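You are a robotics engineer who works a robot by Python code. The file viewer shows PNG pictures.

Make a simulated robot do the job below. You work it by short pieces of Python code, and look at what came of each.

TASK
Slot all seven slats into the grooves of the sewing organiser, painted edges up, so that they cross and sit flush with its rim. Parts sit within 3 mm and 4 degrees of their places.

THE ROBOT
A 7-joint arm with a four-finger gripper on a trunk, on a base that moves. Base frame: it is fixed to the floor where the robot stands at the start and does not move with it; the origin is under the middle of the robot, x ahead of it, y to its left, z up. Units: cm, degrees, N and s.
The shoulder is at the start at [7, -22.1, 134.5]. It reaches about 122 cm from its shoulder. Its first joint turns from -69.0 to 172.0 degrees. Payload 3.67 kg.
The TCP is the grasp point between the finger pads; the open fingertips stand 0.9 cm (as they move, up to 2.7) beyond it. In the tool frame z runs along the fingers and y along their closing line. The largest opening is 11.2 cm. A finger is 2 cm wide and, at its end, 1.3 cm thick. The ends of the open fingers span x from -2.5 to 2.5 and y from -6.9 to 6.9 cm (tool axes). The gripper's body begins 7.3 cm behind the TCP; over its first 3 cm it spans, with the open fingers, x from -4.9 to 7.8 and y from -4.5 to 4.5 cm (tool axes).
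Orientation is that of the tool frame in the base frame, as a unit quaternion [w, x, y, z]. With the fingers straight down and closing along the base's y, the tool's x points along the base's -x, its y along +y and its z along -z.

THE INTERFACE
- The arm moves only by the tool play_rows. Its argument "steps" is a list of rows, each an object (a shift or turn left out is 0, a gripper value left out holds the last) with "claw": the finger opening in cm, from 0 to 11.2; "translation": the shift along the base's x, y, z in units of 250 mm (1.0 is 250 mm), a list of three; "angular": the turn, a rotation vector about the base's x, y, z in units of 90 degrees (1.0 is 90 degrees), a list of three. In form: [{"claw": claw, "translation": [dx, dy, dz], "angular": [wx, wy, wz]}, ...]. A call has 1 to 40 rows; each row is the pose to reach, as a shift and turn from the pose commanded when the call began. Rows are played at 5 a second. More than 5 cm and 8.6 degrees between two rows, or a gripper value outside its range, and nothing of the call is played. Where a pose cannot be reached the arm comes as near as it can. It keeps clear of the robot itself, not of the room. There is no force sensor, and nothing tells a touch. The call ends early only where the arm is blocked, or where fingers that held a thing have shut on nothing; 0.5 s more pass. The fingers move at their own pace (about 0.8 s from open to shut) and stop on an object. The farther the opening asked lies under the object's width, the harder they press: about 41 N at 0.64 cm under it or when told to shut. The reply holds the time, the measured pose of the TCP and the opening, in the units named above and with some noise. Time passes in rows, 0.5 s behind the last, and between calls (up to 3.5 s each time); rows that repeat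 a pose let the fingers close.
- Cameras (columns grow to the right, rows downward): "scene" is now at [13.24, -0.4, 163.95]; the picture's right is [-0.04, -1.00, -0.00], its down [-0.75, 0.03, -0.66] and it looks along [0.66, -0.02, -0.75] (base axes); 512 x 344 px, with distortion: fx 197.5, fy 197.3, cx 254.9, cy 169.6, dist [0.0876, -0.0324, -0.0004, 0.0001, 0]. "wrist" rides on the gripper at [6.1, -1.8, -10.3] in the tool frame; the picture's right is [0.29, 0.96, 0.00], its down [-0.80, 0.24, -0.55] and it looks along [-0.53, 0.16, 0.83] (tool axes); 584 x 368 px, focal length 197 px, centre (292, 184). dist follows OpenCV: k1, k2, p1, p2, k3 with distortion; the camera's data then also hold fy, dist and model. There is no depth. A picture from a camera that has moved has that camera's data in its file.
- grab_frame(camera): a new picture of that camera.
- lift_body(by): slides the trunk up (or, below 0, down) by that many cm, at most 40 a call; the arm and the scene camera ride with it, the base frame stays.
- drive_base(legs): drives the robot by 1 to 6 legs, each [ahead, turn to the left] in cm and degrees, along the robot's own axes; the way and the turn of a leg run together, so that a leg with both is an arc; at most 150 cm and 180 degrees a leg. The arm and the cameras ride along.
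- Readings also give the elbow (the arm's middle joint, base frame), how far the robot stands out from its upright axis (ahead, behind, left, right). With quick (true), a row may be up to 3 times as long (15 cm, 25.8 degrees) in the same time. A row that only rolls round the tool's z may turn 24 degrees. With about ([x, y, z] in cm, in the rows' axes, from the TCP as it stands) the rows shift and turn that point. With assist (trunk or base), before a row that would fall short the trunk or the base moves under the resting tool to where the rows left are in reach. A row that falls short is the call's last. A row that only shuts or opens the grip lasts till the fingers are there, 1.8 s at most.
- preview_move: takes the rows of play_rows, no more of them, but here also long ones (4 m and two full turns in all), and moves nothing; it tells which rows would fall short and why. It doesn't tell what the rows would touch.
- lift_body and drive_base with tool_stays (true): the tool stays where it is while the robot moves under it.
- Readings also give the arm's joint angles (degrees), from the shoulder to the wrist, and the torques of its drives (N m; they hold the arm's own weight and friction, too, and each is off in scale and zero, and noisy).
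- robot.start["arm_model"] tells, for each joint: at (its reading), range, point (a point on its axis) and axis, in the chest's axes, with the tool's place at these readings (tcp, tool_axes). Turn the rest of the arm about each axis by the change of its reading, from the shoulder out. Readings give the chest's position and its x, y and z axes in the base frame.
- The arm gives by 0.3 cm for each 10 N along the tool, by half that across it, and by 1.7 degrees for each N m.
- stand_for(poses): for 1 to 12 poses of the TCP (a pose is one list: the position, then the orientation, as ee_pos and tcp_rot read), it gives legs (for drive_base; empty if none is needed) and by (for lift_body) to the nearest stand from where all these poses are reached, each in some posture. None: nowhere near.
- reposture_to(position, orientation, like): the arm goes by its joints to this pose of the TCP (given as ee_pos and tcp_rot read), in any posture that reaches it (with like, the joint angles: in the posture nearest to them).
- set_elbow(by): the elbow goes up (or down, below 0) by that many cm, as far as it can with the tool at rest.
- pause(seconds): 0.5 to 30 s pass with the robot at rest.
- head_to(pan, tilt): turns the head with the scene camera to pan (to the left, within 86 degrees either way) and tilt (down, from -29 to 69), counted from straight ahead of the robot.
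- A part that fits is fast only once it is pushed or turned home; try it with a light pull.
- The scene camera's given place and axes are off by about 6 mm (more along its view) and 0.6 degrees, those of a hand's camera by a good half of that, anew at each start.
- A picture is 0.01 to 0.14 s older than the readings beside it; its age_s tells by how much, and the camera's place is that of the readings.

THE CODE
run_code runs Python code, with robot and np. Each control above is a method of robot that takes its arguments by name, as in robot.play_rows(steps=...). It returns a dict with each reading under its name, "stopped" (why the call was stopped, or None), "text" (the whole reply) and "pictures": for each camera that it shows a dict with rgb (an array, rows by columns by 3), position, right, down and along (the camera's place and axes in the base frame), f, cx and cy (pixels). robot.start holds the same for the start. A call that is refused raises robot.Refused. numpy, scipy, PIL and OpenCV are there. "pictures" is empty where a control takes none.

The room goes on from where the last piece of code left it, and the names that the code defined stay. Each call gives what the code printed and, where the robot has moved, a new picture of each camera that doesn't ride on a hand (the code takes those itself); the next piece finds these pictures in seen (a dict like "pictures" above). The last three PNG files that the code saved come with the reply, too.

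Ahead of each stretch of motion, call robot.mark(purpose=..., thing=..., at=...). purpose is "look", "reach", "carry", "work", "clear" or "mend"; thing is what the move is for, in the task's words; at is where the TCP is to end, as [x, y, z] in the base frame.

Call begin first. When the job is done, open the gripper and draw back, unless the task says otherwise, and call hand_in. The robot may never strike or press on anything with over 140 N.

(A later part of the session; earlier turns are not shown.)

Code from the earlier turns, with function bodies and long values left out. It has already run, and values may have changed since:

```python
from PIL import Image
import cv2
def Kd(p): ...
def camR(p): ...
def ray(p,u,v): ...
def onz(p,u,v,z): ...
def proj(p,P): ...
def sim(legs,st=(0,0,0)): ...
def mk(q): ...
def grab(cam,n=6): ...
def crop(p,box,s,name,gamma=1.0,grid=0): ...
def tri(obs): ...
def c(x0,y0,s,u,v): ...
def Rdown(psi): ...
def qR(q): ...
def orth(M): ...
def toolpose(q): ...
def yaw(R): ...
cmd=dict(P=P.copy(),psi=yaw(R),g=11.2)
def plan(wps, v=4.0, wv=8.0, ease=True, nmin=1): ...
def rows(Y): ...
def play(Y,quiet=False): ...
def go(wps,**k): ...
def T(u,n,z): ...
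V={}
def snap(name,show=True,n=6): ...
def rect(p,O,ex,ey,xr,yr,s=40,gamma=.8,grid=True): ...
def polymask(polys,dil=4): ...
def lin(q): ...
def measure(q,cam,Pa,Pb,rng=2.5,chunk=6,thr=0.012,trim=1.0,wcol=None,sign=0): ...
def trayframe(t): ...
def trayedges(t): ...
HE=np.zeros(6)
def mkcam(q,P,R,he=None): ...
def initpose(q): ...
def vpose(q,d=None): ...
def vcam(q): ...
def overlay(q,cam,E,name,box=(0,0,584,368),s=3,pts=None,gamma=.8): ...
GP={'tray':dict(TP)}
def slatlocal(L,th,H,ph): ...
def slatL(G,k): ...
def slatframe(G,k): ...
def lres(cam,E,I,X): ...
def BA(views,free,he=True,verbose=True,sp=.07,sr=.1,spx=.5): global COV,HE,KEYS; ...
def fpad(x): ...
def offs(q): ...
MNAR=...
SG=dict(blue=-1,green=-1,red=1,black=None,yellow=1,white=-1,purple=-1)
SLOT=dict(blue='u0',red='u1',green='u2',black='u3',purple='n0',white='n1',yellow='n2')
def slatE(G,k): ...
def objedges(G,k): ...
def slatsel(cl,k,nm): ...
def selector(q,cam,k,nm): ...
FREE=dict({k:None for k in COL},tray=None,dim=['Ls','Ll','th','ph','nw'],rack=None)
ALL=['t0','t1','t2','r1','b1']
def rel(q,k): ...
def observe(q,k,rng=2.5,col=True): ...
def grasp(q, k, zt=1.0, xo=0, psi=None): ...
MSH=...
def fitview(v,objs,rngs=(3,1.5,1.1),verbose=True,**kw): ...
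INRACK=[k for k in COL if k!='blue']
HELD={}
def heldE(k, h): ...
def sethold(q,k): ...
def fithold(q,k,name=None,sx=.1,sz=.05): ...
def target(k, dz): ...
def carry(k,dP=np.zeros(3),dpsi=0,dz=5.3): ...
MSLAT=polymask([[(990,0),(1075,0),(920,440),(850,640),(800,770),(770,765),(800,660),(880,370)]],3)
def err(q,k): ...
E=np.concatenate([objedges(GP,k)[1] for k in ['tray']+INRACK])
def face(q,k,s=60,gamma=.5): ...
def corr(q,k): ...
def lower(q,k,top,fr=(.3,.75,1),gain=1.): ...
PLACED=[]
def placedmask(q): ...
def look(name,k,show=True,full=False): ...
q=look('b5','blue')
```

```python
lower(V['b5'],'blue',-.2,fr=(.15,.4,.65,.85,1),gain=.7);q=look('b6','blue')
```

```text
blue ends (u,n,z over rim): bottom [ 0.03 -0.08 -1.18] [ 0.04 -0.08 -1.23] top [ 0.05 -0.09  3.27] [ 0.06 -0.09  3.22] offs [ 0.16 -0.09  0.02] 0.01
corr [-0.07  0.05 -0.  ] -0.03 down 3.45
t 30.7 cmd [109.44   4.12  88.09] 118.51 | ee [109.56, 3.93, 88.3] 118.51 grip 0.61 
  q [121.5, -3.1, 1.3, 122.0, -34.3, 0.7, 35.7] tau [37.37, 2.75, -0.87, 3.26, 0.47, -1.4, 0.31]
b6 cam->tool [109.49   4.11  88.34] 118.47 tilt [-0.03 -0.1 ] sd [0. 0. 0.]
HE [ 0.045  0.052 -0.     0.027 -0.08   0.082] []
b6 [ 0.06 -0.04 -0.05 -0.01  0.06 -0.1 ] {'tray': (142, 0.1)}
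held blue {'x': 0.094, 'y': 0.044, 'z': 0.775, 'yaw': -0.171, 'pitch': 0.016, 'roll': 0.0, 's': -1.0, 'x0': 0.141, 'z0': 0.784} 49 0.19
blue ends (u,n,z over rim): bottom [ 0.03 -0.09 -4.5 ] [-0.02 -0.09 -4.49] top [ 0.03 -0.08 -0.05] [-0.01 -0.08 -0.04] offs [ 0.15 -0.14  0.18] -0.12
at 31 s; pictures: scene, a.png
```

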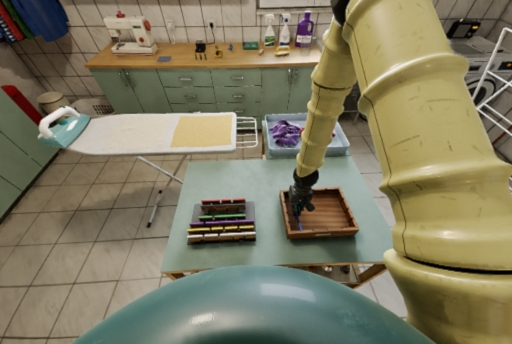

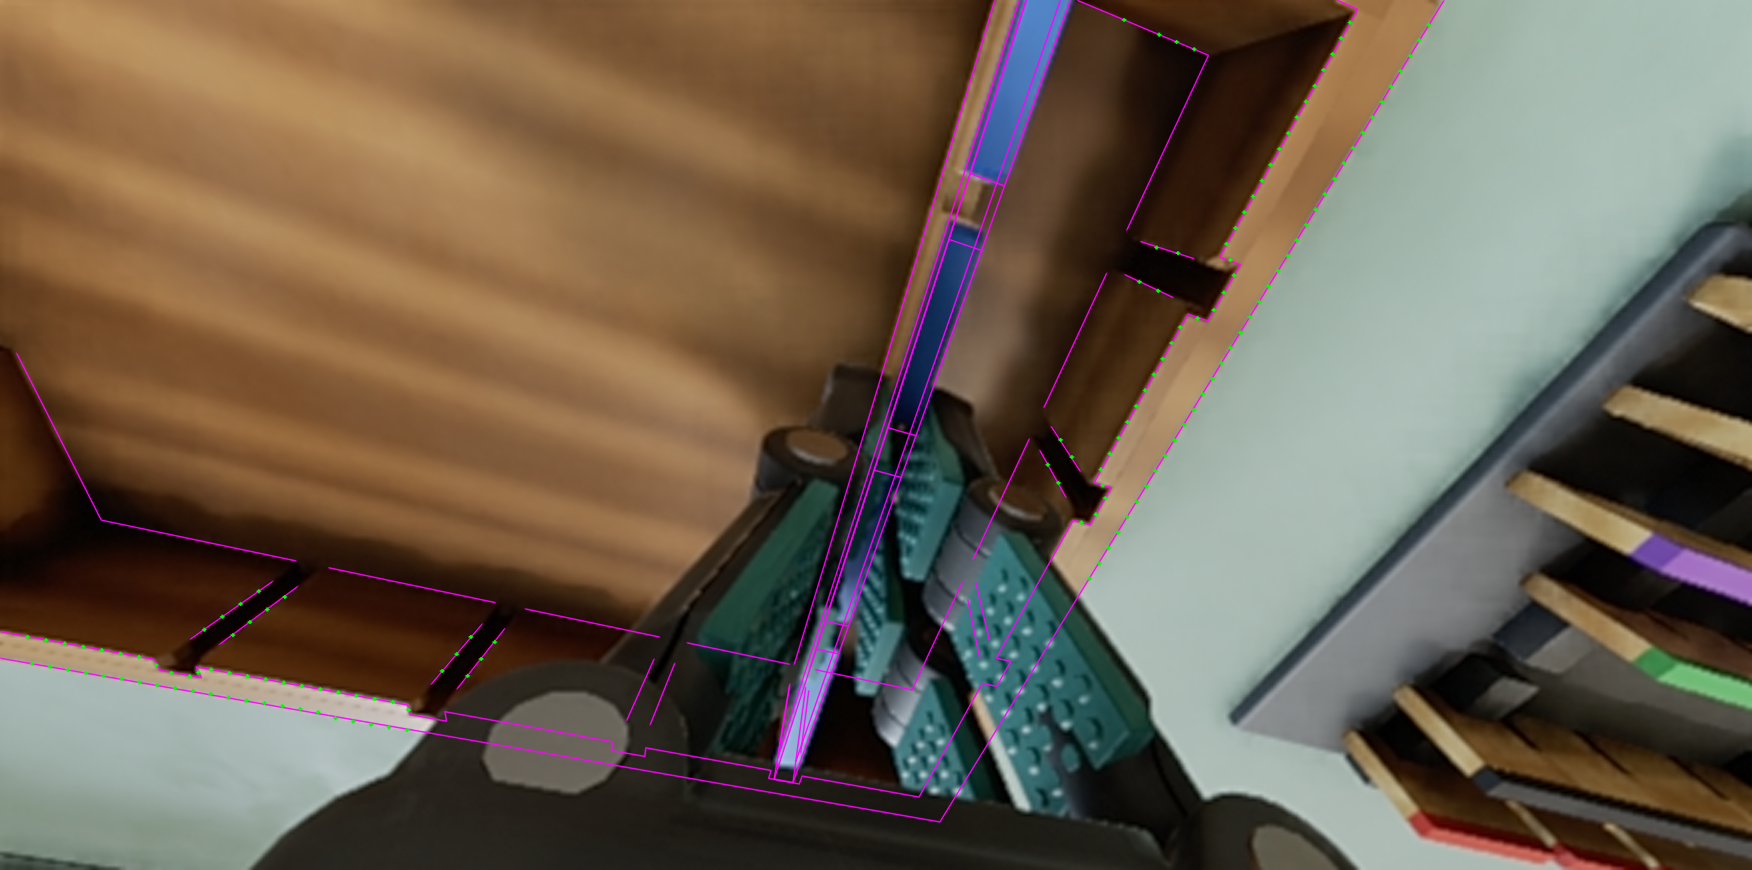

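```python
def release(k):
    robot.mark(purpose='clear',thing=k+' slat',at=[float(x) for x in (cmd['P']+[0,0,3.6]).round(2)])
    play(np.array([np.r_[cmd['P']+[0,0,z],cmd['psi'],1.45] for z in(0,.6,1.9,3.6)]),quiet=True);PLACED.append(k)
def reach(k,psi0,xo=0,dP=np.array([.05,.05,.05]),dpsi=0):
    O,R=slatframe(GP,k);P=O+xo*R[:,0]+[0,0,3.7]-dP;psi=GP[k]['a']+psi0-dpsi
    robot.mark(purpose='reach',thing=k+' slat',at=[float(x) for x in (O+xo*R[:,0]+[0,0,.8]).round(2)])
    M=(cmd['P']+P)/2;M[2]=95
    Y=plan([(M,(psi+cmd['psi'])/2,1.45),(P,psi,1.45)],v=3.8,wv=7.8)
    pv=robot.preview_move(steps=rows(Y[:40]))['text'];print(len(Y),pv);assert 'every row' in pv
    play(Y);n=k+'1';q=snap(n,False);initpose(q);q['mask']=MNAR
    fitview(n,INRACK,sp=.15);ALL.append(n);BA(ALL,FREE,verbose=False);print('HE',HE.round(2),q['d'].round(2));rel(q,k)
    overlay(q,vcam(q),np.concatenate([objedges(GP,k)[1] for k in INRACK]),'a.png',(0,0,584,290),3,np.concatenate([o[1] for o in q['obs'].values()]))
    return q
release('blue');q=reach('yellow',180)
```

```text
14 every row is in reach
t 35.5 cmd [134.67  25.03  90.83] 207.28 | ee [134.91, 25.07, 90.75] -152.57 grip 1.41 
  q [120.6, -15.4, 33.9, 117.0, -77.3, -22.3, 16.2] tau [42.64, 12.58, 4.87, -1.56, 0.36, -0.19, 0.37]
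yellow1 cam->tool [134.84  25.15  90.69] -152.5 tilt [-0.35  0.06] sd [0. 0. 0.]
HE [ 0.045  0.052 -0.     0.027 -0.08   0.082] []
yellow1 [-0.1   0.05 -0.04 -0.2  -0.16  0.03] {'red': (65, 0.39), 'black': (68, 0.14), 'green': (38, 0.34), 'purple': (41, 0.21), 'yellow': (65, 0.31), 'white': (52, 0.2)}
HE [ 0.05  0.06 -0.    0.03 -0.08  0.11] [-0.07  0.03 -0.02 -0.13 -0.1   0.03]
yellow in tool: centre [ 0.067 -0.034  3.515] axis [-1.     -0.0039 -0.0047] tool tilt [0.27 0.05] offs (array([ 0.1367,  0.112 , -0.1286]), np.float64(0.2110160032048043))
at 35 s; pictures: scene, a.png
```

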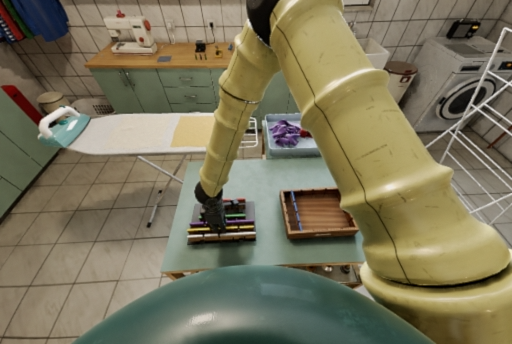

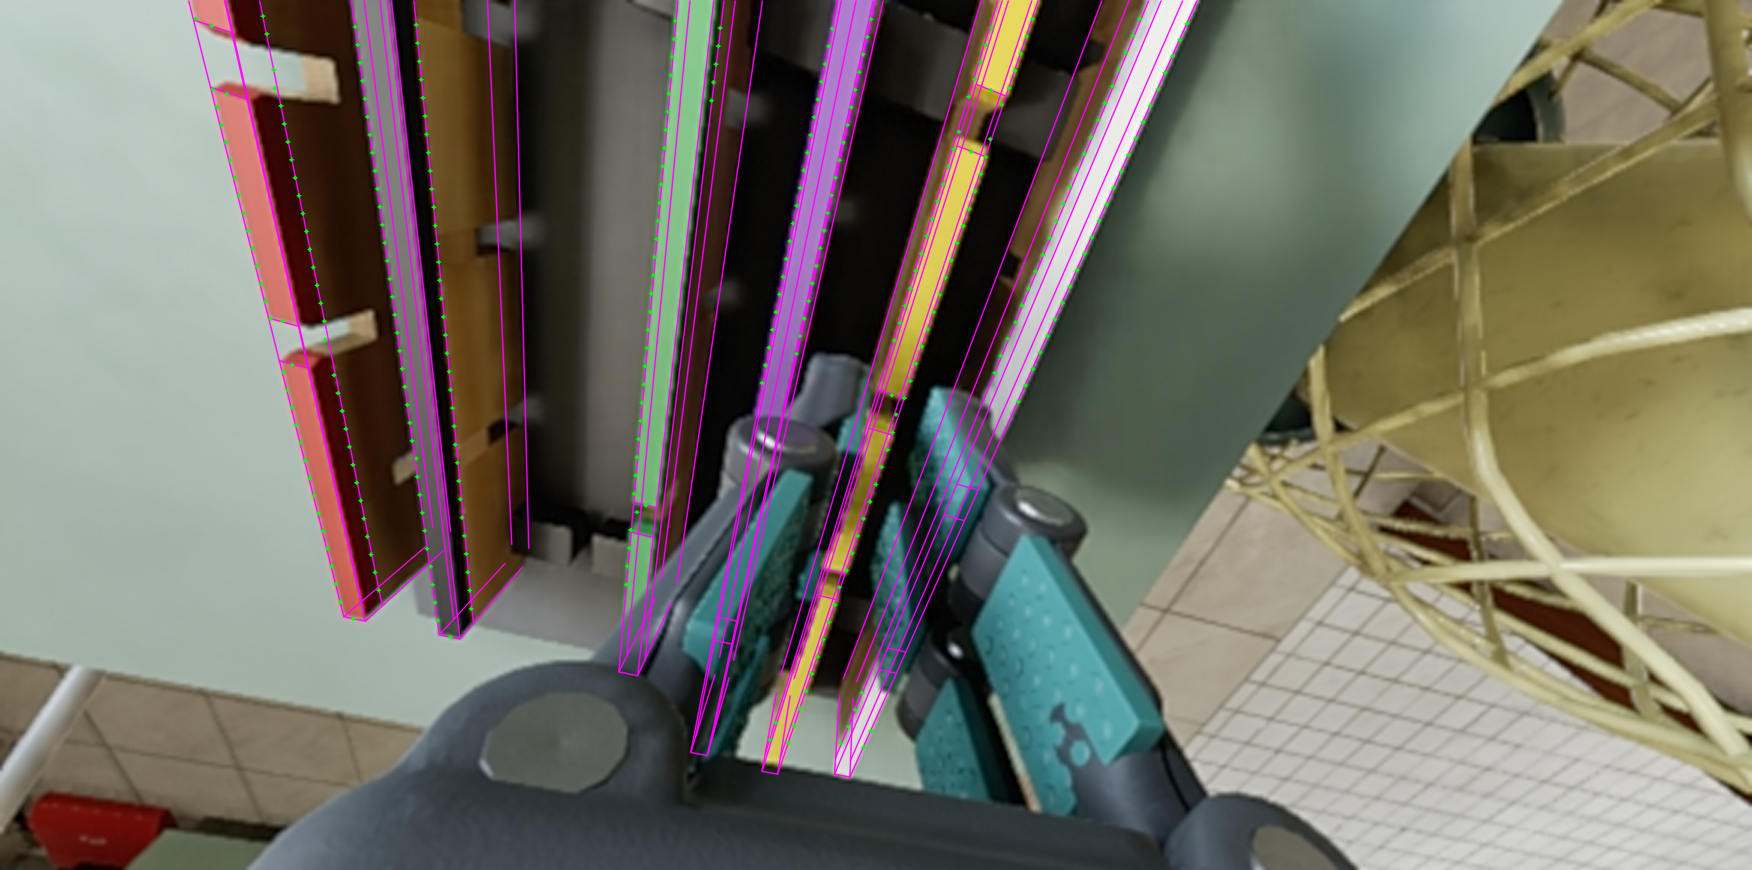

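```python
def take(k,zt=.8,xo=0):
    r=grasp(V[k+'1'],k,zt,xo);n=k+'2';q=snap(n,False);initpose(q);q['mask']=MSH;INRACK.remove(k)
    if len(INRACK)>=1: fitview(n,INRACK,sp=.1)
    rel(q,k);sethold(q,k);fithold(q,k,'b.png');assert .4<r['grip_width']<.75
    return q
q=take('yellow');print(target('yellow',5.3))
```

```text
correction [-0.06 -0.07 -2.71] -0.22
t 37.4 cmd [134.61  24.96  88.12] 207.06 | ee [134.82, 24.9, 88.15] -153.07 grip 0.63 
  q [114.8, -12.0, 35.3, 115.5, -85.8, -27.2, 21.6] tau [44.0, 10.55, 6.39, -1.0, 0.33, -0.11, 0.3]
yellow2 cam->tool [134.84  24.89  88.12] -153.14 tilt [-0.28 -0.  ] sd [0. 0. 0.]
HE [ 0.048  0.056 -0.     0.031 -0.081  0.114] []
yellow2 [-0.09  0.13 -0.06 -0.09 -0.03  0.03] {'red': (73, 0.31), 'black': (76, 0.09), 'green': (67, 0.1), 'purple': (49, 0.14), 'white': (55, 0.21)}
yellow in tool: centre [-0.03   0.044  0.882] axis [-1.      0.0061 -0.0032] tool tilt [0.18 0.03] offs (array([ 0.1326,  0.0605, -0.0465]), np.float64(-0.1372443981683773))
held yellow {'x': -0.019, 'y': 0.026, 'z': 0.892, 'yaw': -0.141, 'pitch': -0.01, 'roll': 0.0, 's': -1.0, 'x0': -0.03, 'z0': 0.882} 52 0.15
(array([99.0025,  4.9678, 93.7344]), np.float64(208.50495852254232))
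at 37 s; pictures: scene, b.png
```

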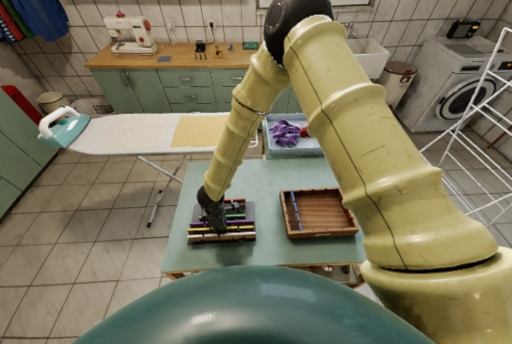

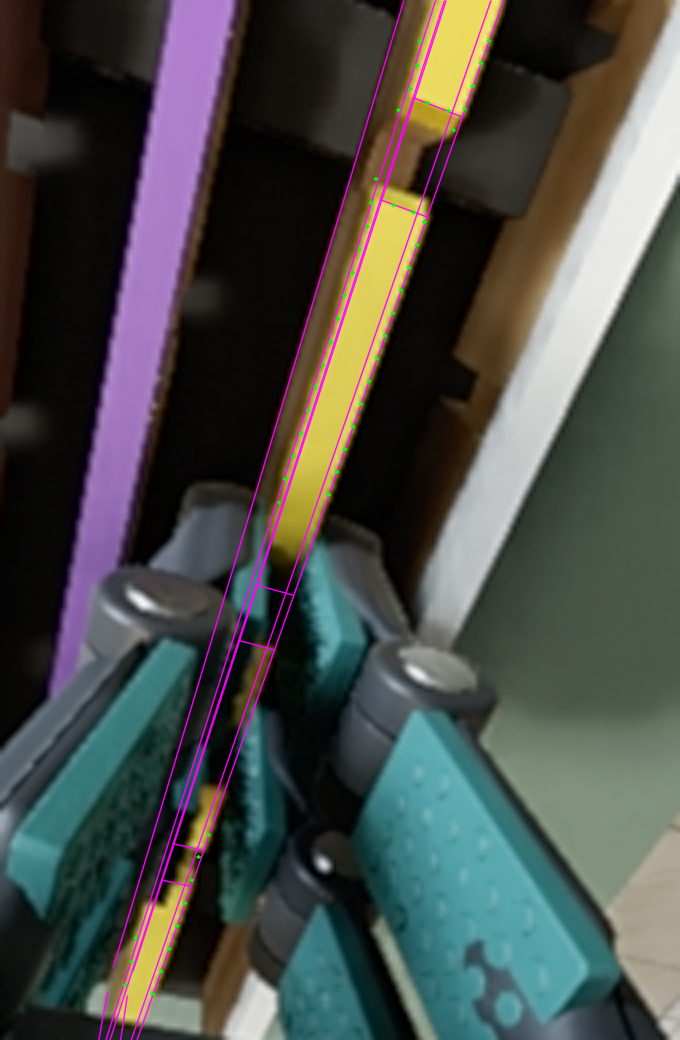

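```python
carry('yellow',np.array([.12,-.12,0]),0,dz=5.1);q=look('yellow3','yellow',full=True)
```

```text
psi 207.06327145281057 -> 208.50495852254232
16 every row is in reach
t 41.1 cmd [98.88  5.09 93.53] 208.5 | ee [98.85, 4.89, 93.37] -151.62 grip 0.63 
  q [128.8, 21.6, 3.0, 131.1, -103.6, -16.2, -3.0] tau [41.36, -5.53, 3.2, -0.19, 0.41, -0.18, 0.28]
yellow3 cam->tool [98.9   4.9  93.46] -151.57 tilt [-0.09 -0.01] sd [0. 0. 0.]
HE [ 0.048  0.056 -0.     0.031 -0.081  0.114] []
yellow3 [-0.03 -0.06 -0.01  0.02 -0.03 -0.12] {'tray': (172, 0.13)}
tray {'cx': 101.77, 'cy': -0.07, 'a': 28.63, 'z': 87.55, 'L': 28.17, 'W': 21.15, 'wall': 1.07, 'gd': 0.41, 'mw': 0.95, 'gw': 0.69, 'fl': 4.49, 'u0': 8.83, 'u1': 4.22, 'u2': -1.19, 'u3': -7.2, 'n0': -3.82, 'n1': 1.38, 'n2': 5.79} HE [ 0.07  0.06  0.    0.03 -0.09  0.16] [-0.02 -0.04 -0.01  0.01 -0.02 -0.1 ]
held yellow {'x': 0.001, 'y': 0.006, 'z': 0.866, 'yaw': -0.005, 'pitch': 0.019, 'roll': 0.0, 's': -1.0, 'x0': -0.03, 'z0': 0.882} 51 0.21
yellow ends (u,n,z over rim): bottom [-0.2   0.01  0.55] [-0.2  -0.14  0.52] top [-0.2   0.01  5.  ] [-0.2  -0.14  4.97] offs [-0.02 -0.23 -0.13] -0.2
at 41 s; pictures: scene, a.png
```

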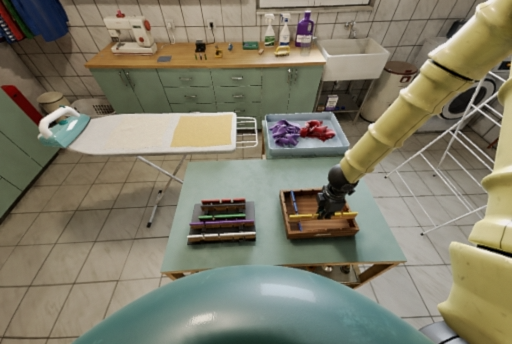

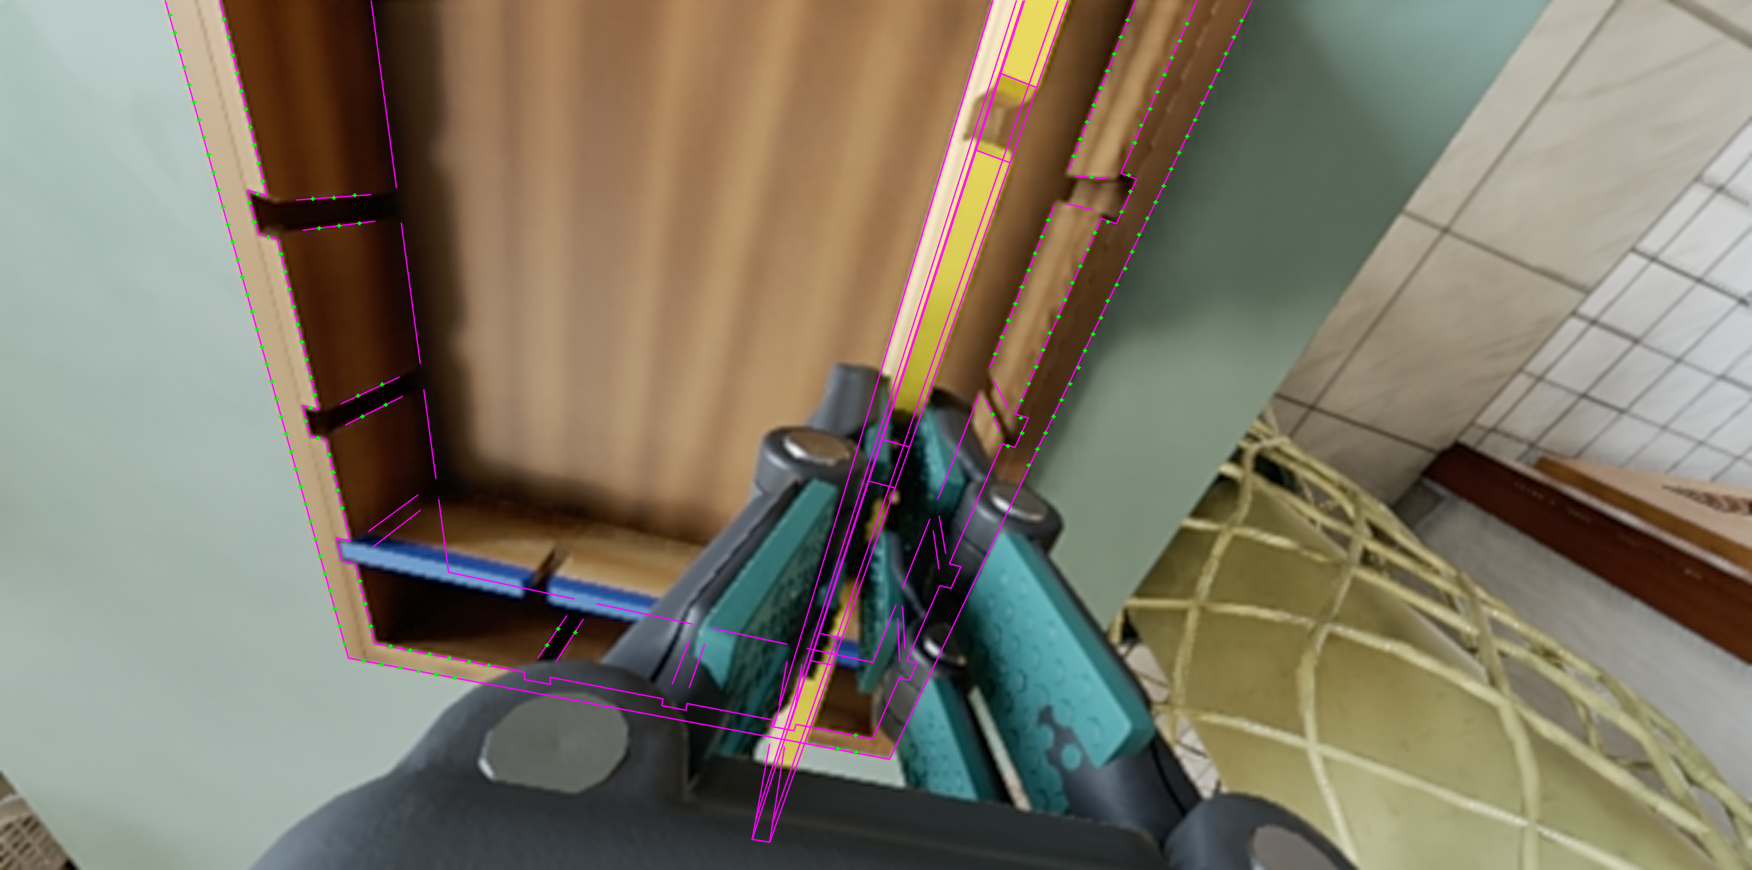

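```python
lower(V['yellow3'],'yellow',4.6,fr=(.5,1),gain=.9);q=look('yellow4','yellow',show=False)
e=err(q,'yellow')
if abs(e[:2,:2]).max()<.13:
    lower(q,'yellow',3.2,gain=.6);q=look('yellow5','yellow')
```

```text
yellow ends (u,n,z over rim): bottom [-0.2   0.01  0.55] [-0.2  -0.14  0.52] top [-0.2   0.01  5.  ] [-0.2  -0.14  4.97] offs [-0.02 -0.23 -0.13] -0.2
corr [ 0.14  0.15 -0.  ] 0.32 down 0.39
t 41.8 cmd [99.01  5.23 93.15] 208.79 | ee [98.98, 4.99, 93.14] -151.18 grip 0.63 
  q [128.3, 22.0, 3.5, 131.2, -104.9, -16.8, -2.2] tau [40.91, -5.65, 3.45, 0.61, 0.38, -0.25, 0.33]
yellow4 cam->tool [98.85  5.18 93.17] -150.9 tilt [-0.01  0.01] sd [0. 0. 0.]
HE [ 0.072  0.059  0.     0.027 -0.089  0.16 ] []
yellow4 [ 0.09 -0.03 -0.04 -0.01 -0.02 -0.11] {'tray': (170, 0.09)}
held yellow {'x': 0.001, 'y': 0.005, 'z': 0.866, 'yaw': 0.01, 'pitch': 0.018, 'roll': 0.0, 's': -1.0, 'x0': -0.03, 'z0': 0.882} 52 0.23
yellow ends (u,n,z over rim): bottom [ 0.03 -0.01  0.24] [0.03 0.09 0.24] top [ 0.02 -0.01  4.69] [0.02 0.09 4.69] offs [-0.01 -0.17 -0.04] 0.05
yellow ends (u,n,z over rim): bottom [ 0.03 -0.01  0.24] [0.03 0.09 0.24] top [ 0.02 -0.01  4.69] [0.02 0.09 4.69] offs [-0.01 -0.17 -0.04] 0.05
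yellow ends (u,n,z over rim): bottom [ 0.03 -0.01  0.24] [0.03 0.09 0.24] top [ 0.02 -0.01  4.69] [0.02 0.09 4.69] offs [-0.01 -0.17 -0.04] 0.05
corr [-0.   -0.05 -0.  ] -0.21 down 1.49
t 43.3 cmd [99.01  5.2  91.66] 208.67 | ee [99.04, 5.08, 91.65] -151.29 grip 0.63 
  q [126.2, 23.3, 4.8, 130.5, -108.0, -18.8, 0.4] tau [40.46, -6.64, 6.06, 1.13, 0.4, 0.67, 0.2]
yellow5 cam->tool [99.03  5.18 91.78] -151.12 tilt [-0.22 -0.17] sd [0. 0. 0.]
HE [ 0.072  0.059  0.     0.027 -0.089  0.16 ] []
yellow5 [-0.01 -0.04  0.01 -0.05  0.01 -0.09] {'tray': (179, 0.1)}
held yellow {'x': 0.001, 'y': 0.01, 'z': 0.866, 'yaw': -0.009, 'pitch': 0.02, 'roll': 0.0, 's': -1.0, 'x0': -0.03, 'z0': 0.882} 51 0.25
yellow ends (u,n,z over rim): bottom [ 0.04  0.03 -1.08] [ 0.04  0.08 -1.22] top [0.06 0.04 3.37] [0.06 0.08 3.23] offs [ 0.02 -0.1   0.06] 0.04
at 43 s; pictures: scene, a.png
```

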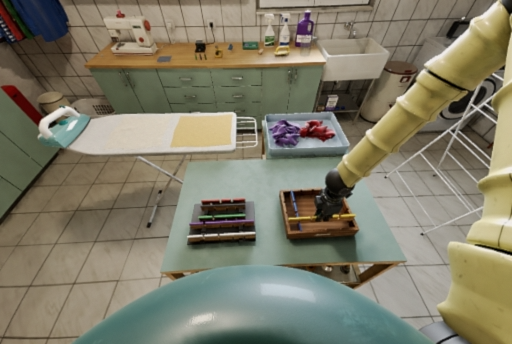

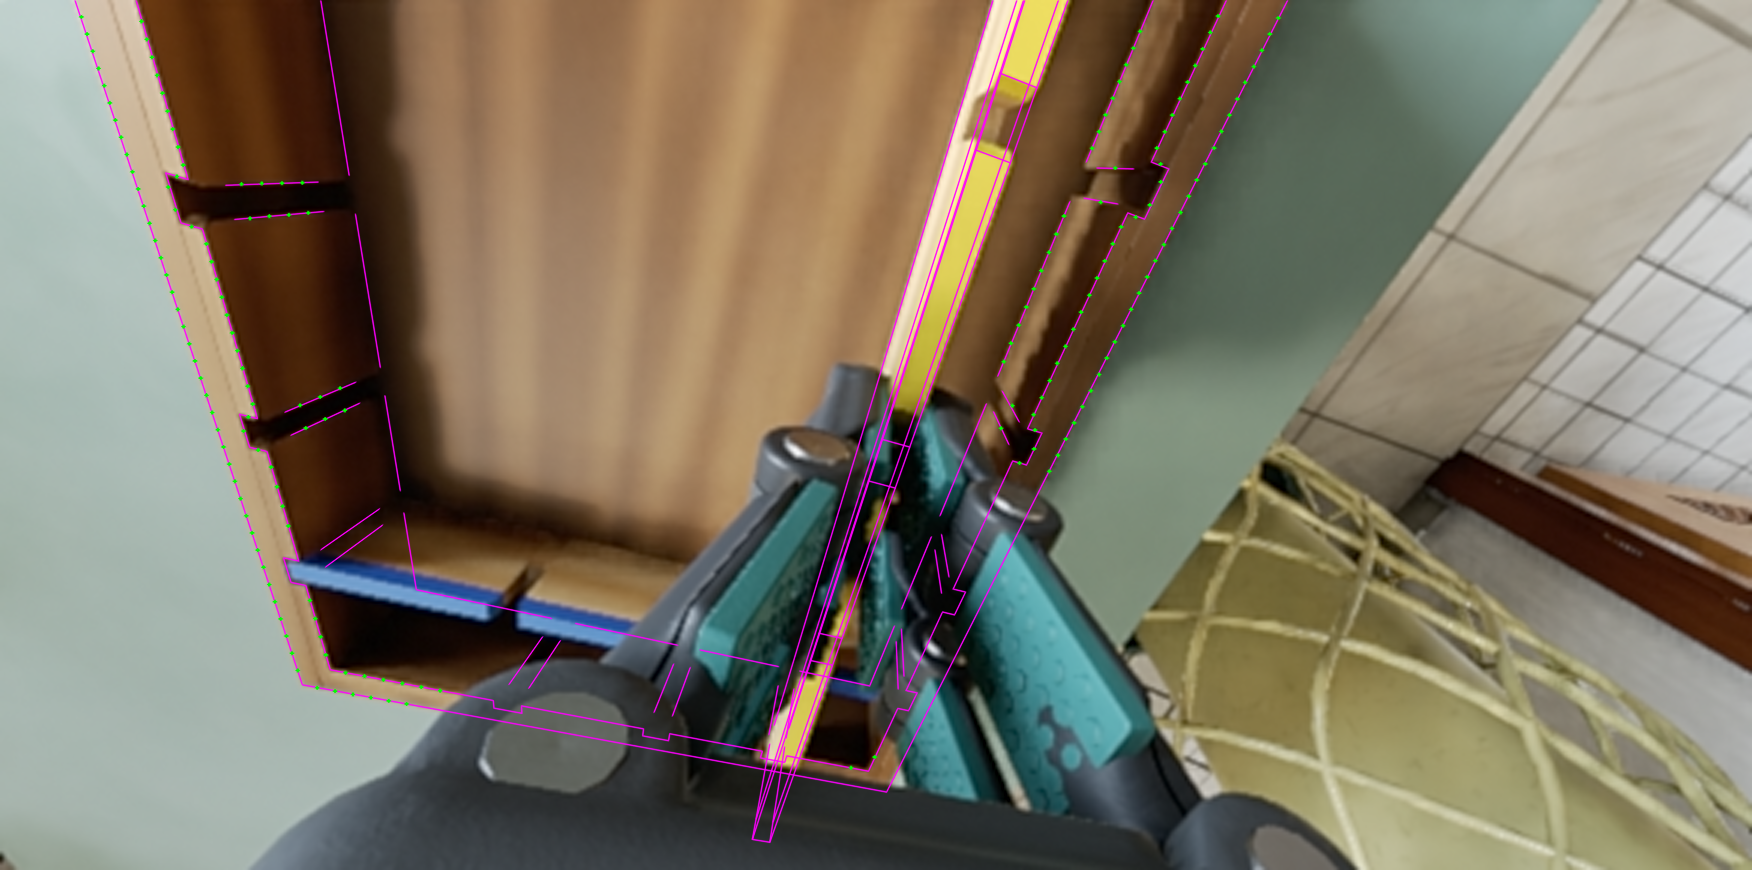

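```python
lower(q,'yellow',-.25,fr=(.15,.35,.6,.85,1),gain=1);q=look('yellow6','yellow')
```

```text
yellow ends (u,n,z over rim): bottom [ 0.04  0.03 -1.08] [ 0.04  0.08 -1.22] top [0.06 0.04 3.37] [0.06 0.08 3.23] offs [ 0.02 -0.1   0.06] 0.04
corr [-0.   -0.07 -0.  ] -0.09 down 3.55
t 44.7 cmd [99.01  5.13 88.11] 208.58 | ee [99.16, 5.17, 88.58] -151.51 grip 0.63 
  q [121.4, 25.9, 7.2, 128.5, -113.3, -21.5, 4.0] tau [35.81, -5.68, 6.78, 2.5, 0.35, 1.43, 0.34]
yellow6 cam->tool [99.06  5.31 88.44] -151.52 tilt [-0.24 -0.29] sd [0. 0. 0.]
HE [ 0.072  0.059  0.     0.027 -0.089  0.16 ] []
yellow6 [-0.07 -0.14 -0.05 -0.03 -0.02  0.05] {'tray': (150, 0.08)}
held yellow {'x': 0.005, 'y': 0.019, 'z': 0.863, 'yaw': -0.121, 'pitch': 0.027, 'roll': 0.0, 's': -1.0, 'x0': -0.03, 'z0': 0.882} 52 0.26
yellow ends (u,n,z over rim): bottom [ 0.05  0.06 -4.33] [ 0.05  0.07 -4.48] top [0.08 0.07 0.12] [ 0.08  0.08 -0.03] offs [ 0.04 -0.03  0.35] -0.04
at 45 s; pictures: scene, a.png
```

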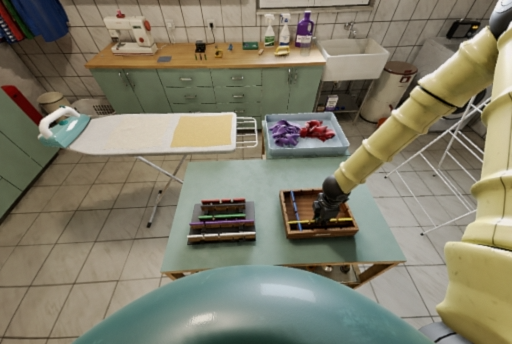

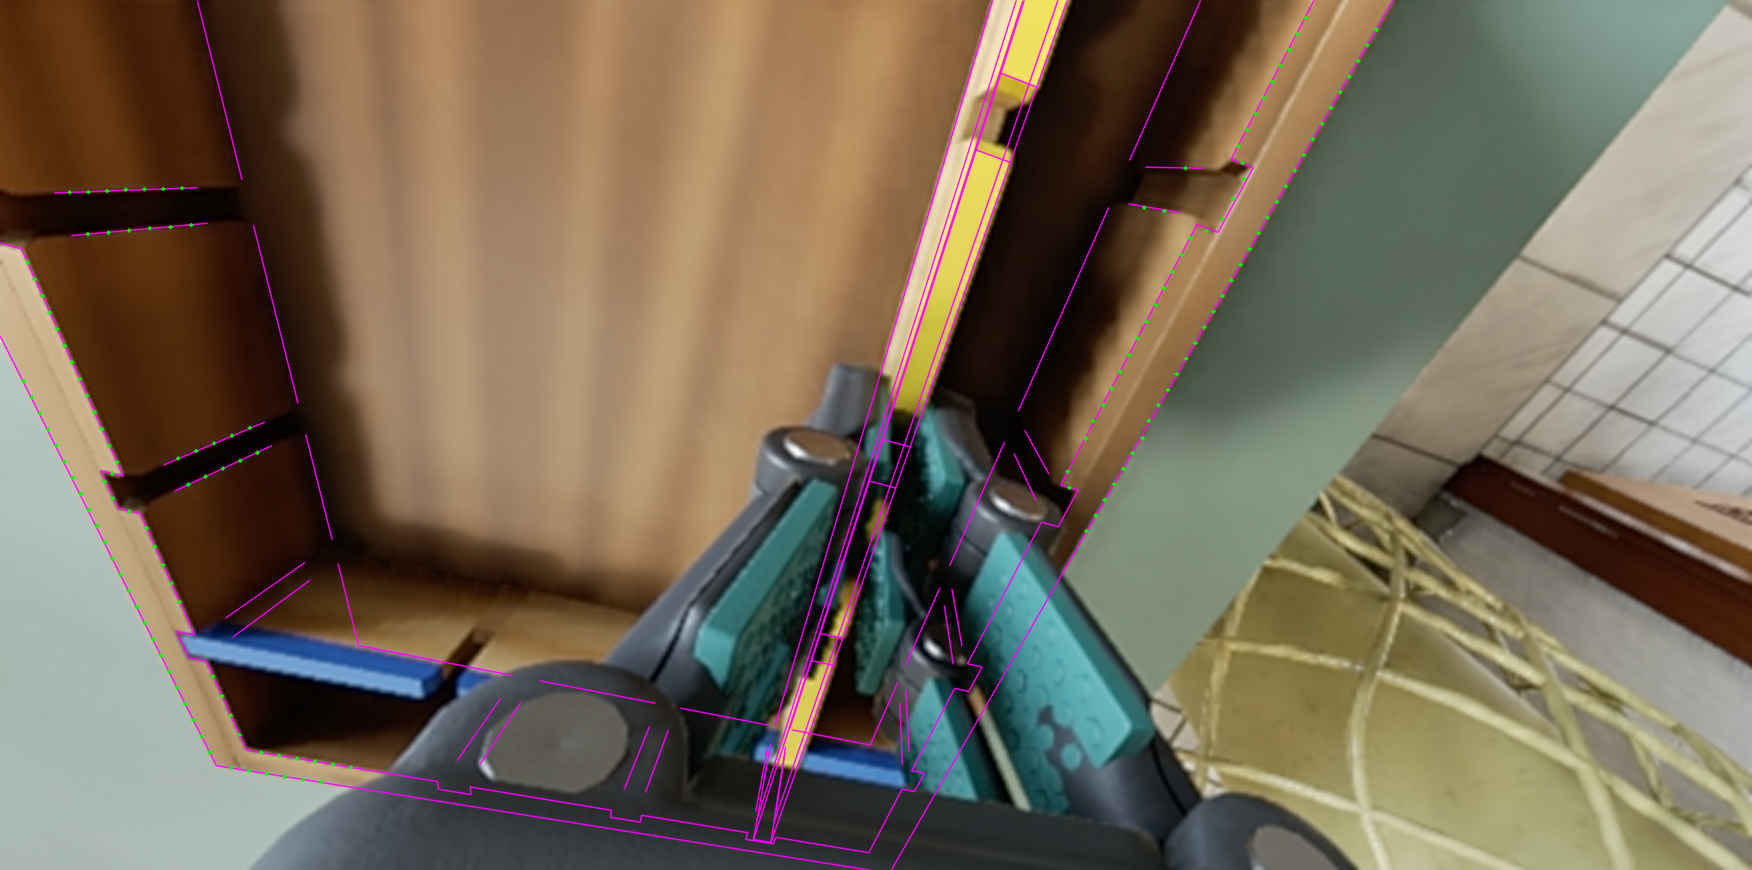

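```python
def pvw(wps):
    Y=np.array([np.r_[a,b,g] for a,b,g in wps]);Z=[];prev=np.r_[cmd['P'],cmd['psi'],cmd['g']]
    for y in Y:
        n=int(max(1,np.ceil(abs(y[3]-prev[3])/60)))
        Z+=[prev+(y-prev)*(i+1)/n for i in range(n)];prev=y
    try: r=robot.preview_move(steps=rows(np.array(Z)));return r['text']
    except robot.Refused as e: return 'refused '+str(e)
Or=slatframe(GP,'red')[0];Ow=slatframe(GP,'white')[0];Ot,Rt=trayframe(GP['tray']);t=GP['tray']
Z=lambda z:np.array([0,0,z])
base=[(cmd['P']+Z(5),208,1.4),(Or+Z(4),207,1.4),(Or+Z(1),207,1.4),(Or+Z(7),207,1.4),(Ot+Rt[:,0]*t['u1']+Z(6),298.6,1.4),(Ot+Rt[:,0]*t['u1']+Z(.8),298.6,1.4),(Ot+Rt[:,0]*t['u1']+Z(5),298.6,1.4)]
print('red',pvw(base))
for a,b in((387,208.6),(207,28.6),(207,388.6)): print(a,b,pvw(base+[(Ow+Z(4),a,1.4),(Ow+Z(.8),a,1.4),(Ow+Z(7),a,1.4),(Ot+Rt[:,1]*t['n1']+Z(6),b,1.4),(Ot+Rt[:,1]*t['n1']+Z(.8),b,1.4)]))
```

```text
red every row is in reach
387 208.6 every row is in reach
207 28.6 every row is in reach
207 388.6 every row is in reach
at 45 s; pictures: scene
```

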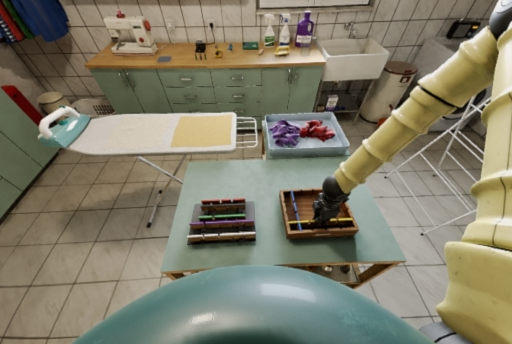

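```python
release('yellow');q=reach('red',180,dP=np.array([.1,.05,0]))
```

```text
14 every row is in reach
t 49.6 cmd [140.62  12.91  90.9 ] 207.27 | ee [140.56, 13.09, 90.81] -152.59 grip 1.41 
  q [112.8, -4.9, 36.7, 102.2, -67.3, -34.9, -7.4] tau [50.55, 8.78, 8.55, -4.22, 0.28, -0.07, 0.39]
red1 cam->tool [140.46  13.09  90.86] -152.54 tilt [-0.2  -0.09] sd [0. 0. 0.]
HE [ 0.072  0.059  0.     0.027 -0.089  0.16 ] []
red1 [ 0.03 -0.03  0.07  0.07  0.01  0.07] {'red': (49, 0.15), 'black': (47, 0.07), 'green': (59, 0.05), 'purple': (80, 0.14), 'white': (85, 0.12)}
HE [ 0.08  0.06 -0.    0.02 -0.1   0.15] [ 0.02 -0.02  0.06  0.07  0.02  0.06]
red in tool: centre [-0.12  -0.183  3.694] axis [-1.     -0.0043 -0.0037] tool tilt [0.21 0.1 ] offs (array([-0.0877,  0.163 , -0.0073]), np.float64(0.21645576738399086))
at 50 s; pictures: scene, a.png
```

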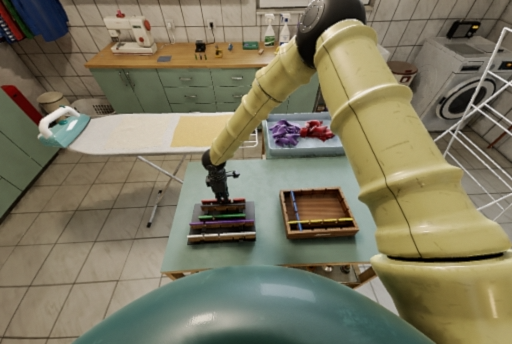

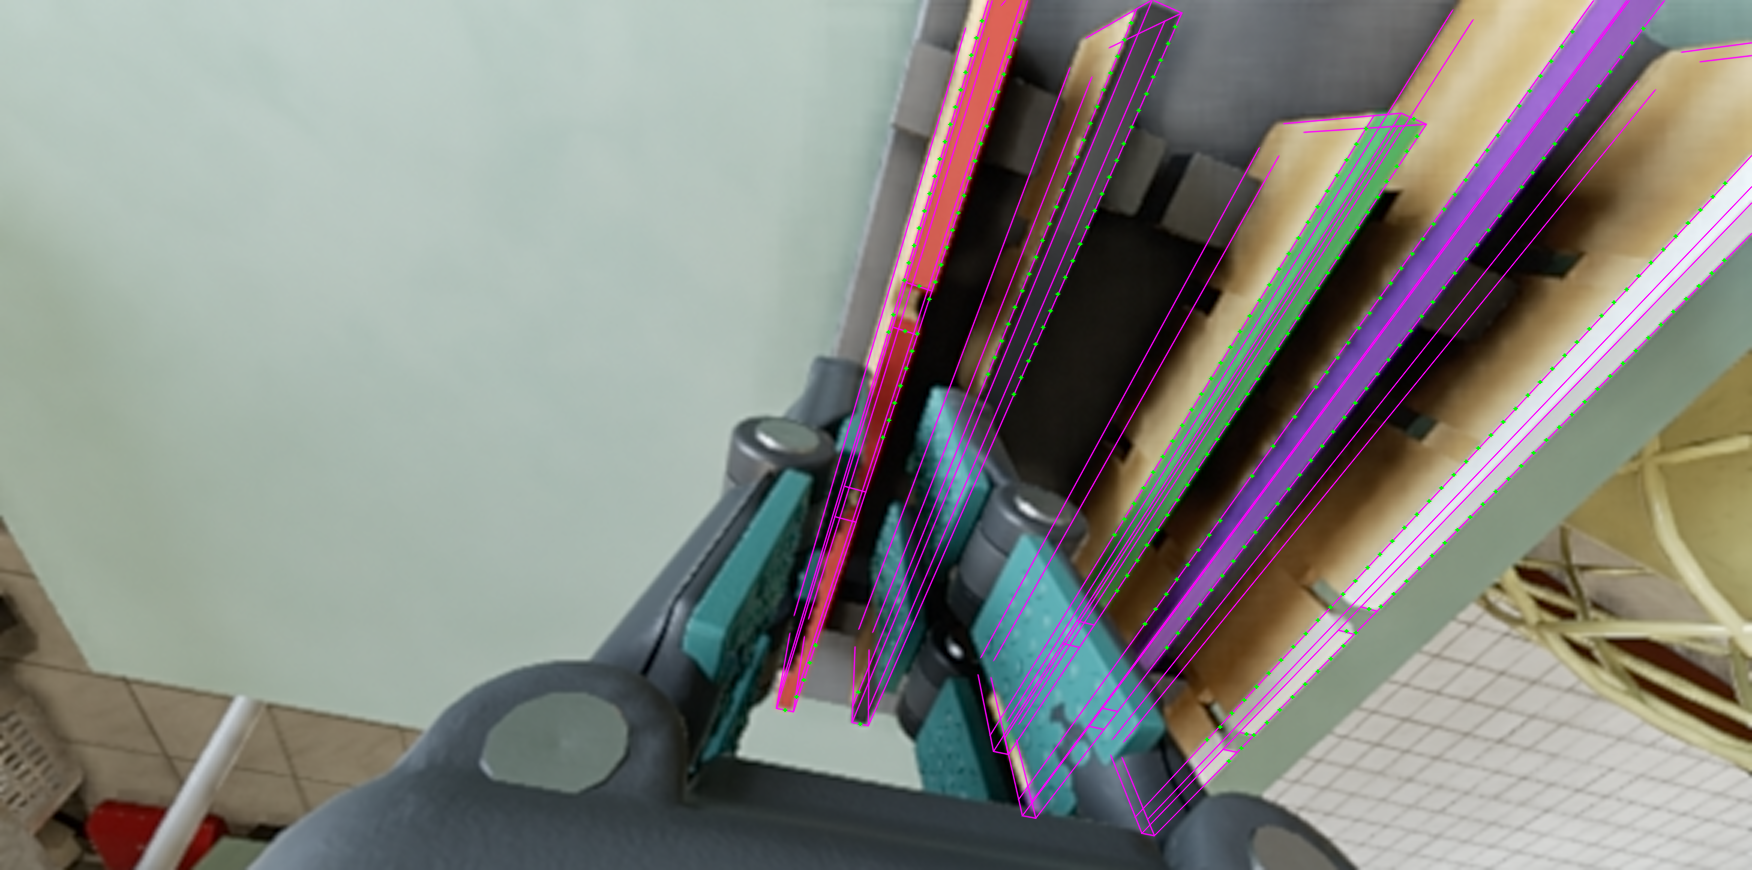

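```python
q=take('red');print(target('red',5.1))
carry('red',np.array([.05,-.15,-.05]),0,dz=5.1);q=look('red3','red',full=True)
```

```text
correction [ 0.18 -0.11 -2.89] -0.24
t 51.3 cmd [140.79  12.8   88.  ] 207.03 | ee [140.96, 12.77, 87.98] -152.82 grip 0.59 
  q [110.4, -6.3, 35.1, 100.0, -67.8, -33.5, -7.0] tau [50.65, 8.14, 8.69, -4.19, 0.34, -0.33, 0.32]
red2 cam->tool [140.87  12.83  88.  ] -152.9 tilt [-0.32 -0.01] sd [0. 0. 0.]
HE [ 0.076  0.058 -0.     0.016 -0.095  0.153] []
red2 [-0.05  0.08  0.02 -0.04 -0.03 -0.02] {'black': (55, 0.09), 'green': (78, 0.1), 'purple': (91, 0.14), 'white': (64, 0.06)}
red in tool: centre [0.102 0.149 0.815] axis [-1.      0.0022 -0.0039] tool tilt [0.22 0.16] offs (array([0.0748, 0.0766, 0.0067]), np.float64(0.09124679232400013))
held red {'x': 0.102, 'y': 0.01, 'z': 0.796, 'yaw': -0.007, 'pitch': 0.023, 'roll': 0.0, 's': -1.0, 'x0': 0.102, 'z0': 0.815} 56 0.19
(array([105.4309,   2.0516,  93.4507]), np.float64(298.62767886836116))
psi 207.02662109345854 -> 298.62767886836116
16 every row is in reach
t 54.9 cmd [105.38   2.2   93.5 ] 298.63 | ee [105.36, 2.2, 93.73] -61.18 grip 0.59 
  q [123.2, 32.1, 19.4, 125.4, -92.6, -33.4, -105.7] tau [41.43, -6.76, 7.4, -0.18, 0.37, -0.33, 0.4]
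red3 cam->tool [105.51   2.38  93.81] -61.23 tilt [0.29 0.04] sd [0. 0. 0.]
HE [ 0.076  0.058 -0.     0.016 -0.095  0.153] []
red3 [ 0.02 -0.09 -0.07 -0.08  0.06  0.05] {'tray': (223, 0.08)}
tray {'cx': 101.75, 'cy': -0.04, 'a': 28.62, 'z': 87.58, 'L': 28.14, 'W': 21.13, 'wall': 1.06, 'gd': 0.41, 'mw': 0.95, 'gw': 0.68, 'fl': 4.49, 'u0': 8.82, 'u1': 4.21, 'u2': -1.19, 'u3': -7.2, 'n0': -3.82, 'n1': 1.38, 'n2': 5.79} HE [ 0.09  0.07  0.   -0.01 -0.08  0.16] [ 0.   -0.04 -0.06 -0.06  0.04  0.04]
held red {'x': 0.118, 'y': 0.046, 'z': 0.826, 'yaw': 0.064, 'pitch': -0.028, 'roll': 0.0, 's': -1.0, 'x0': 0.102, 'z0': 0.815} 52 0.25
red ends (u,n,z over rim): bottom [0.12 0.12 0.86] [0.07 0.12 0.85] top [0.1  0.12 5.31] [0.05 0.12 5.3 ] offs [0.06 0.05 0.21] 0.21
at 55 s; pictures: scene, b.png, a.png
```

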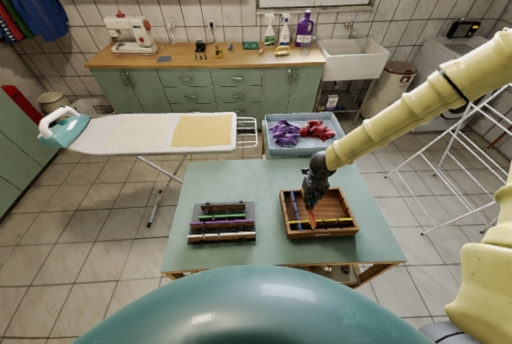

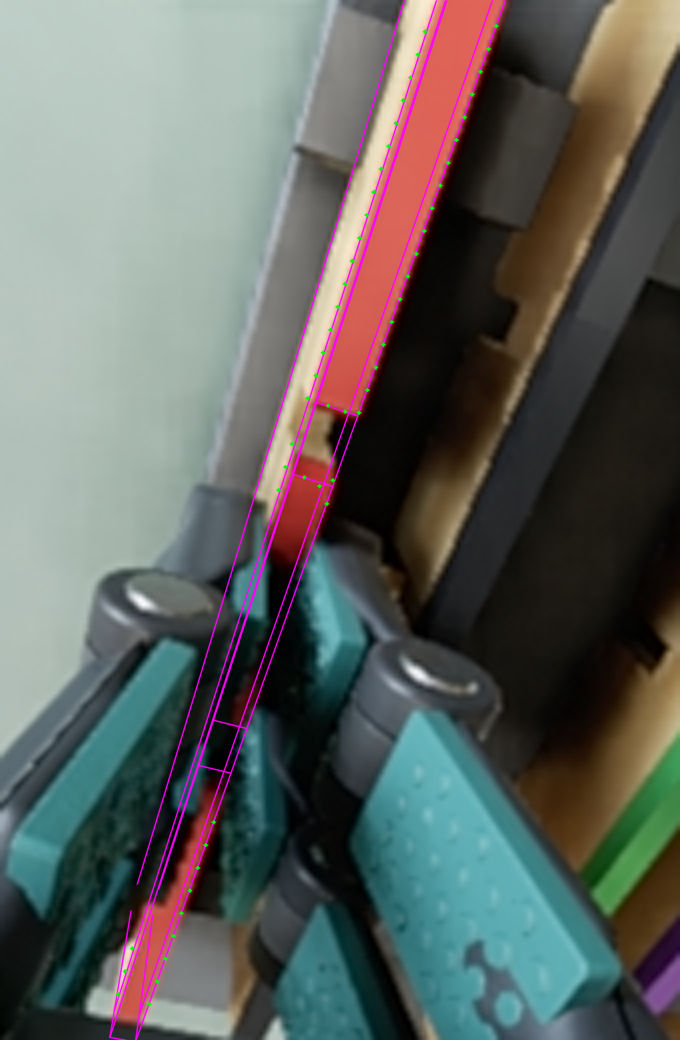

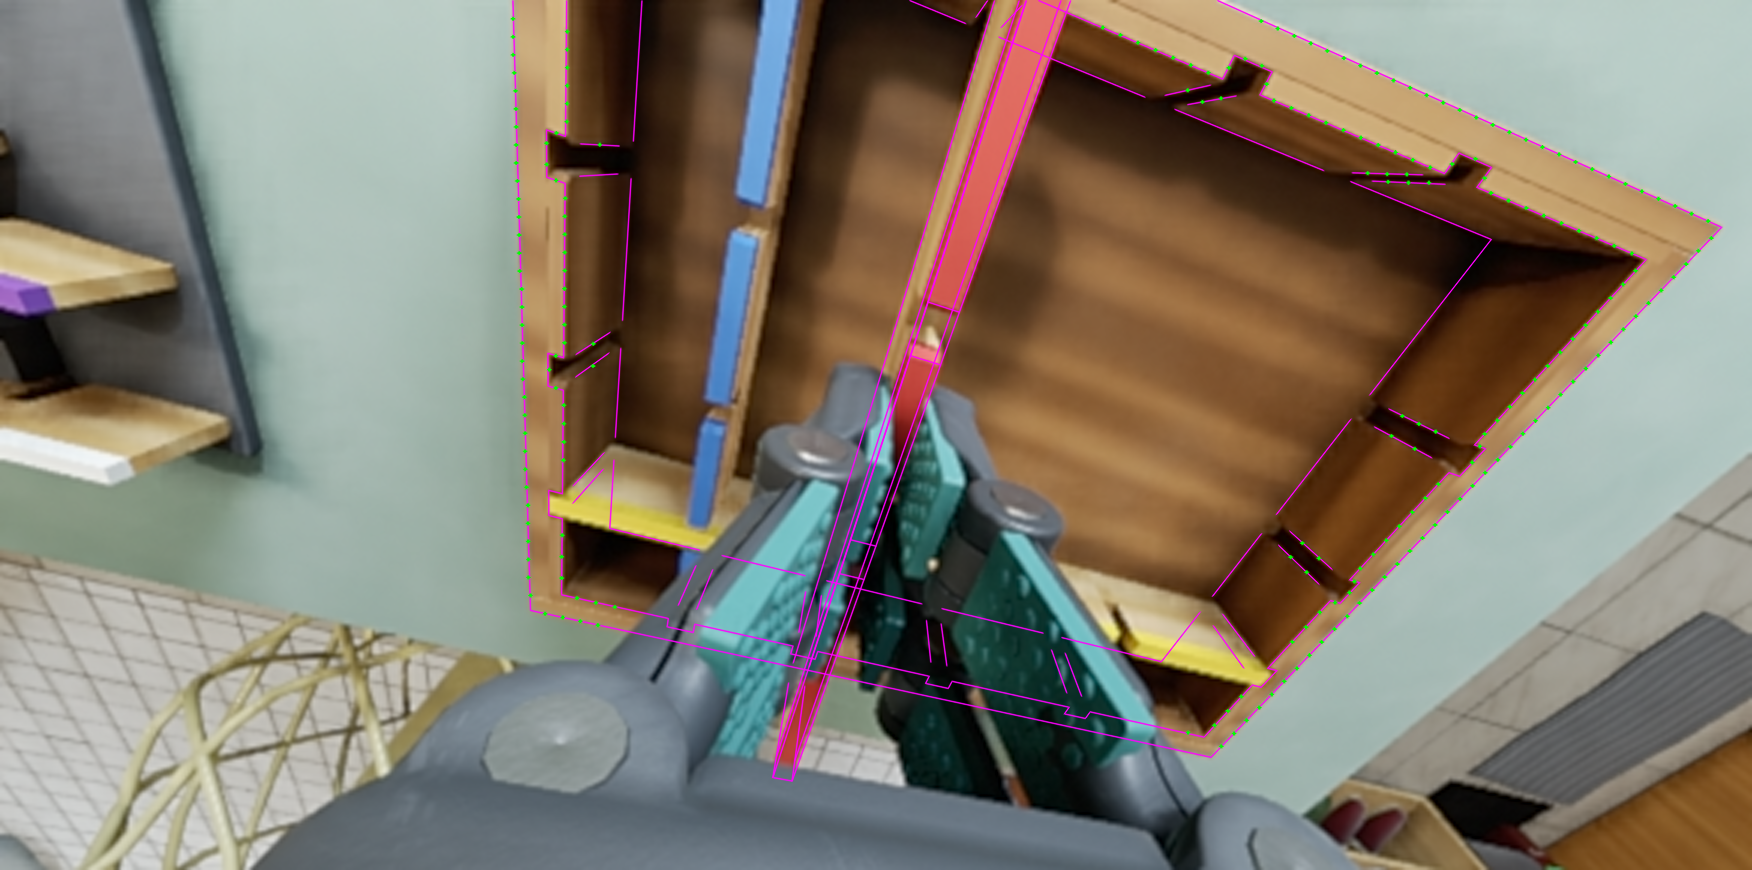

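```python
lower(q,'red',3.3,fr=(.12,.35,.7,1),gain=.9);q=look('red5','red')
```

```text
red ends (u,n,z over rim): bottom [0.12 0.12 0.86] [0.07 0.12 0.85] top [0.1  0.12 5.31] [0.05 0.12 5.3 ] offs [0.06 0.05 0.21] 0.21
corr [-0.02 -0.15 -0.  ] -0.15 down 2.01
t 56.1 cmd [105.36   2.07  91.5 ] 298.49 | ee [105.58, 2.06, 91.63] -61.24 grip 0.59 
  q [120.8, 31.2, 19.1, 124.1, -94.9, -32.1, -103.6] tau [42.69, -5.68, 8.66, -0.91, 0.19, -0.11, 0.31]
red5 cam->tool [105.61   2.16  91.57] -61.36 tilt [ 0.15 -0.01] sd [0. 0. 0.]
HE [ 0.091  0.066  0.    -0.014 -0.083  0.159] []
red5 [-0.12 -0.04 -0.01 -0.07  0.06 -0.01] {'tray': (232, 0.08)}
held red {'x': 0.116, 'y': 0.048, 'z': 0.83, 'yaw': 0.078, 'pitch': -0.034, 'roll': 0.0, 's': -1.0, 'x0': 0.102, 'z0': 0.815} 55 0.22
red ends (u,n,z over rim): bottom [ 0.03 -0.06 -1.26] [ 0.03 -0.06 -1.28] top [ 0.02 -0.05  3.19] [ 0.02 -0.05  3.17] offs [0.12 0.01 0.09] 0.2
at 56 s; pictures: scene, a.png
```

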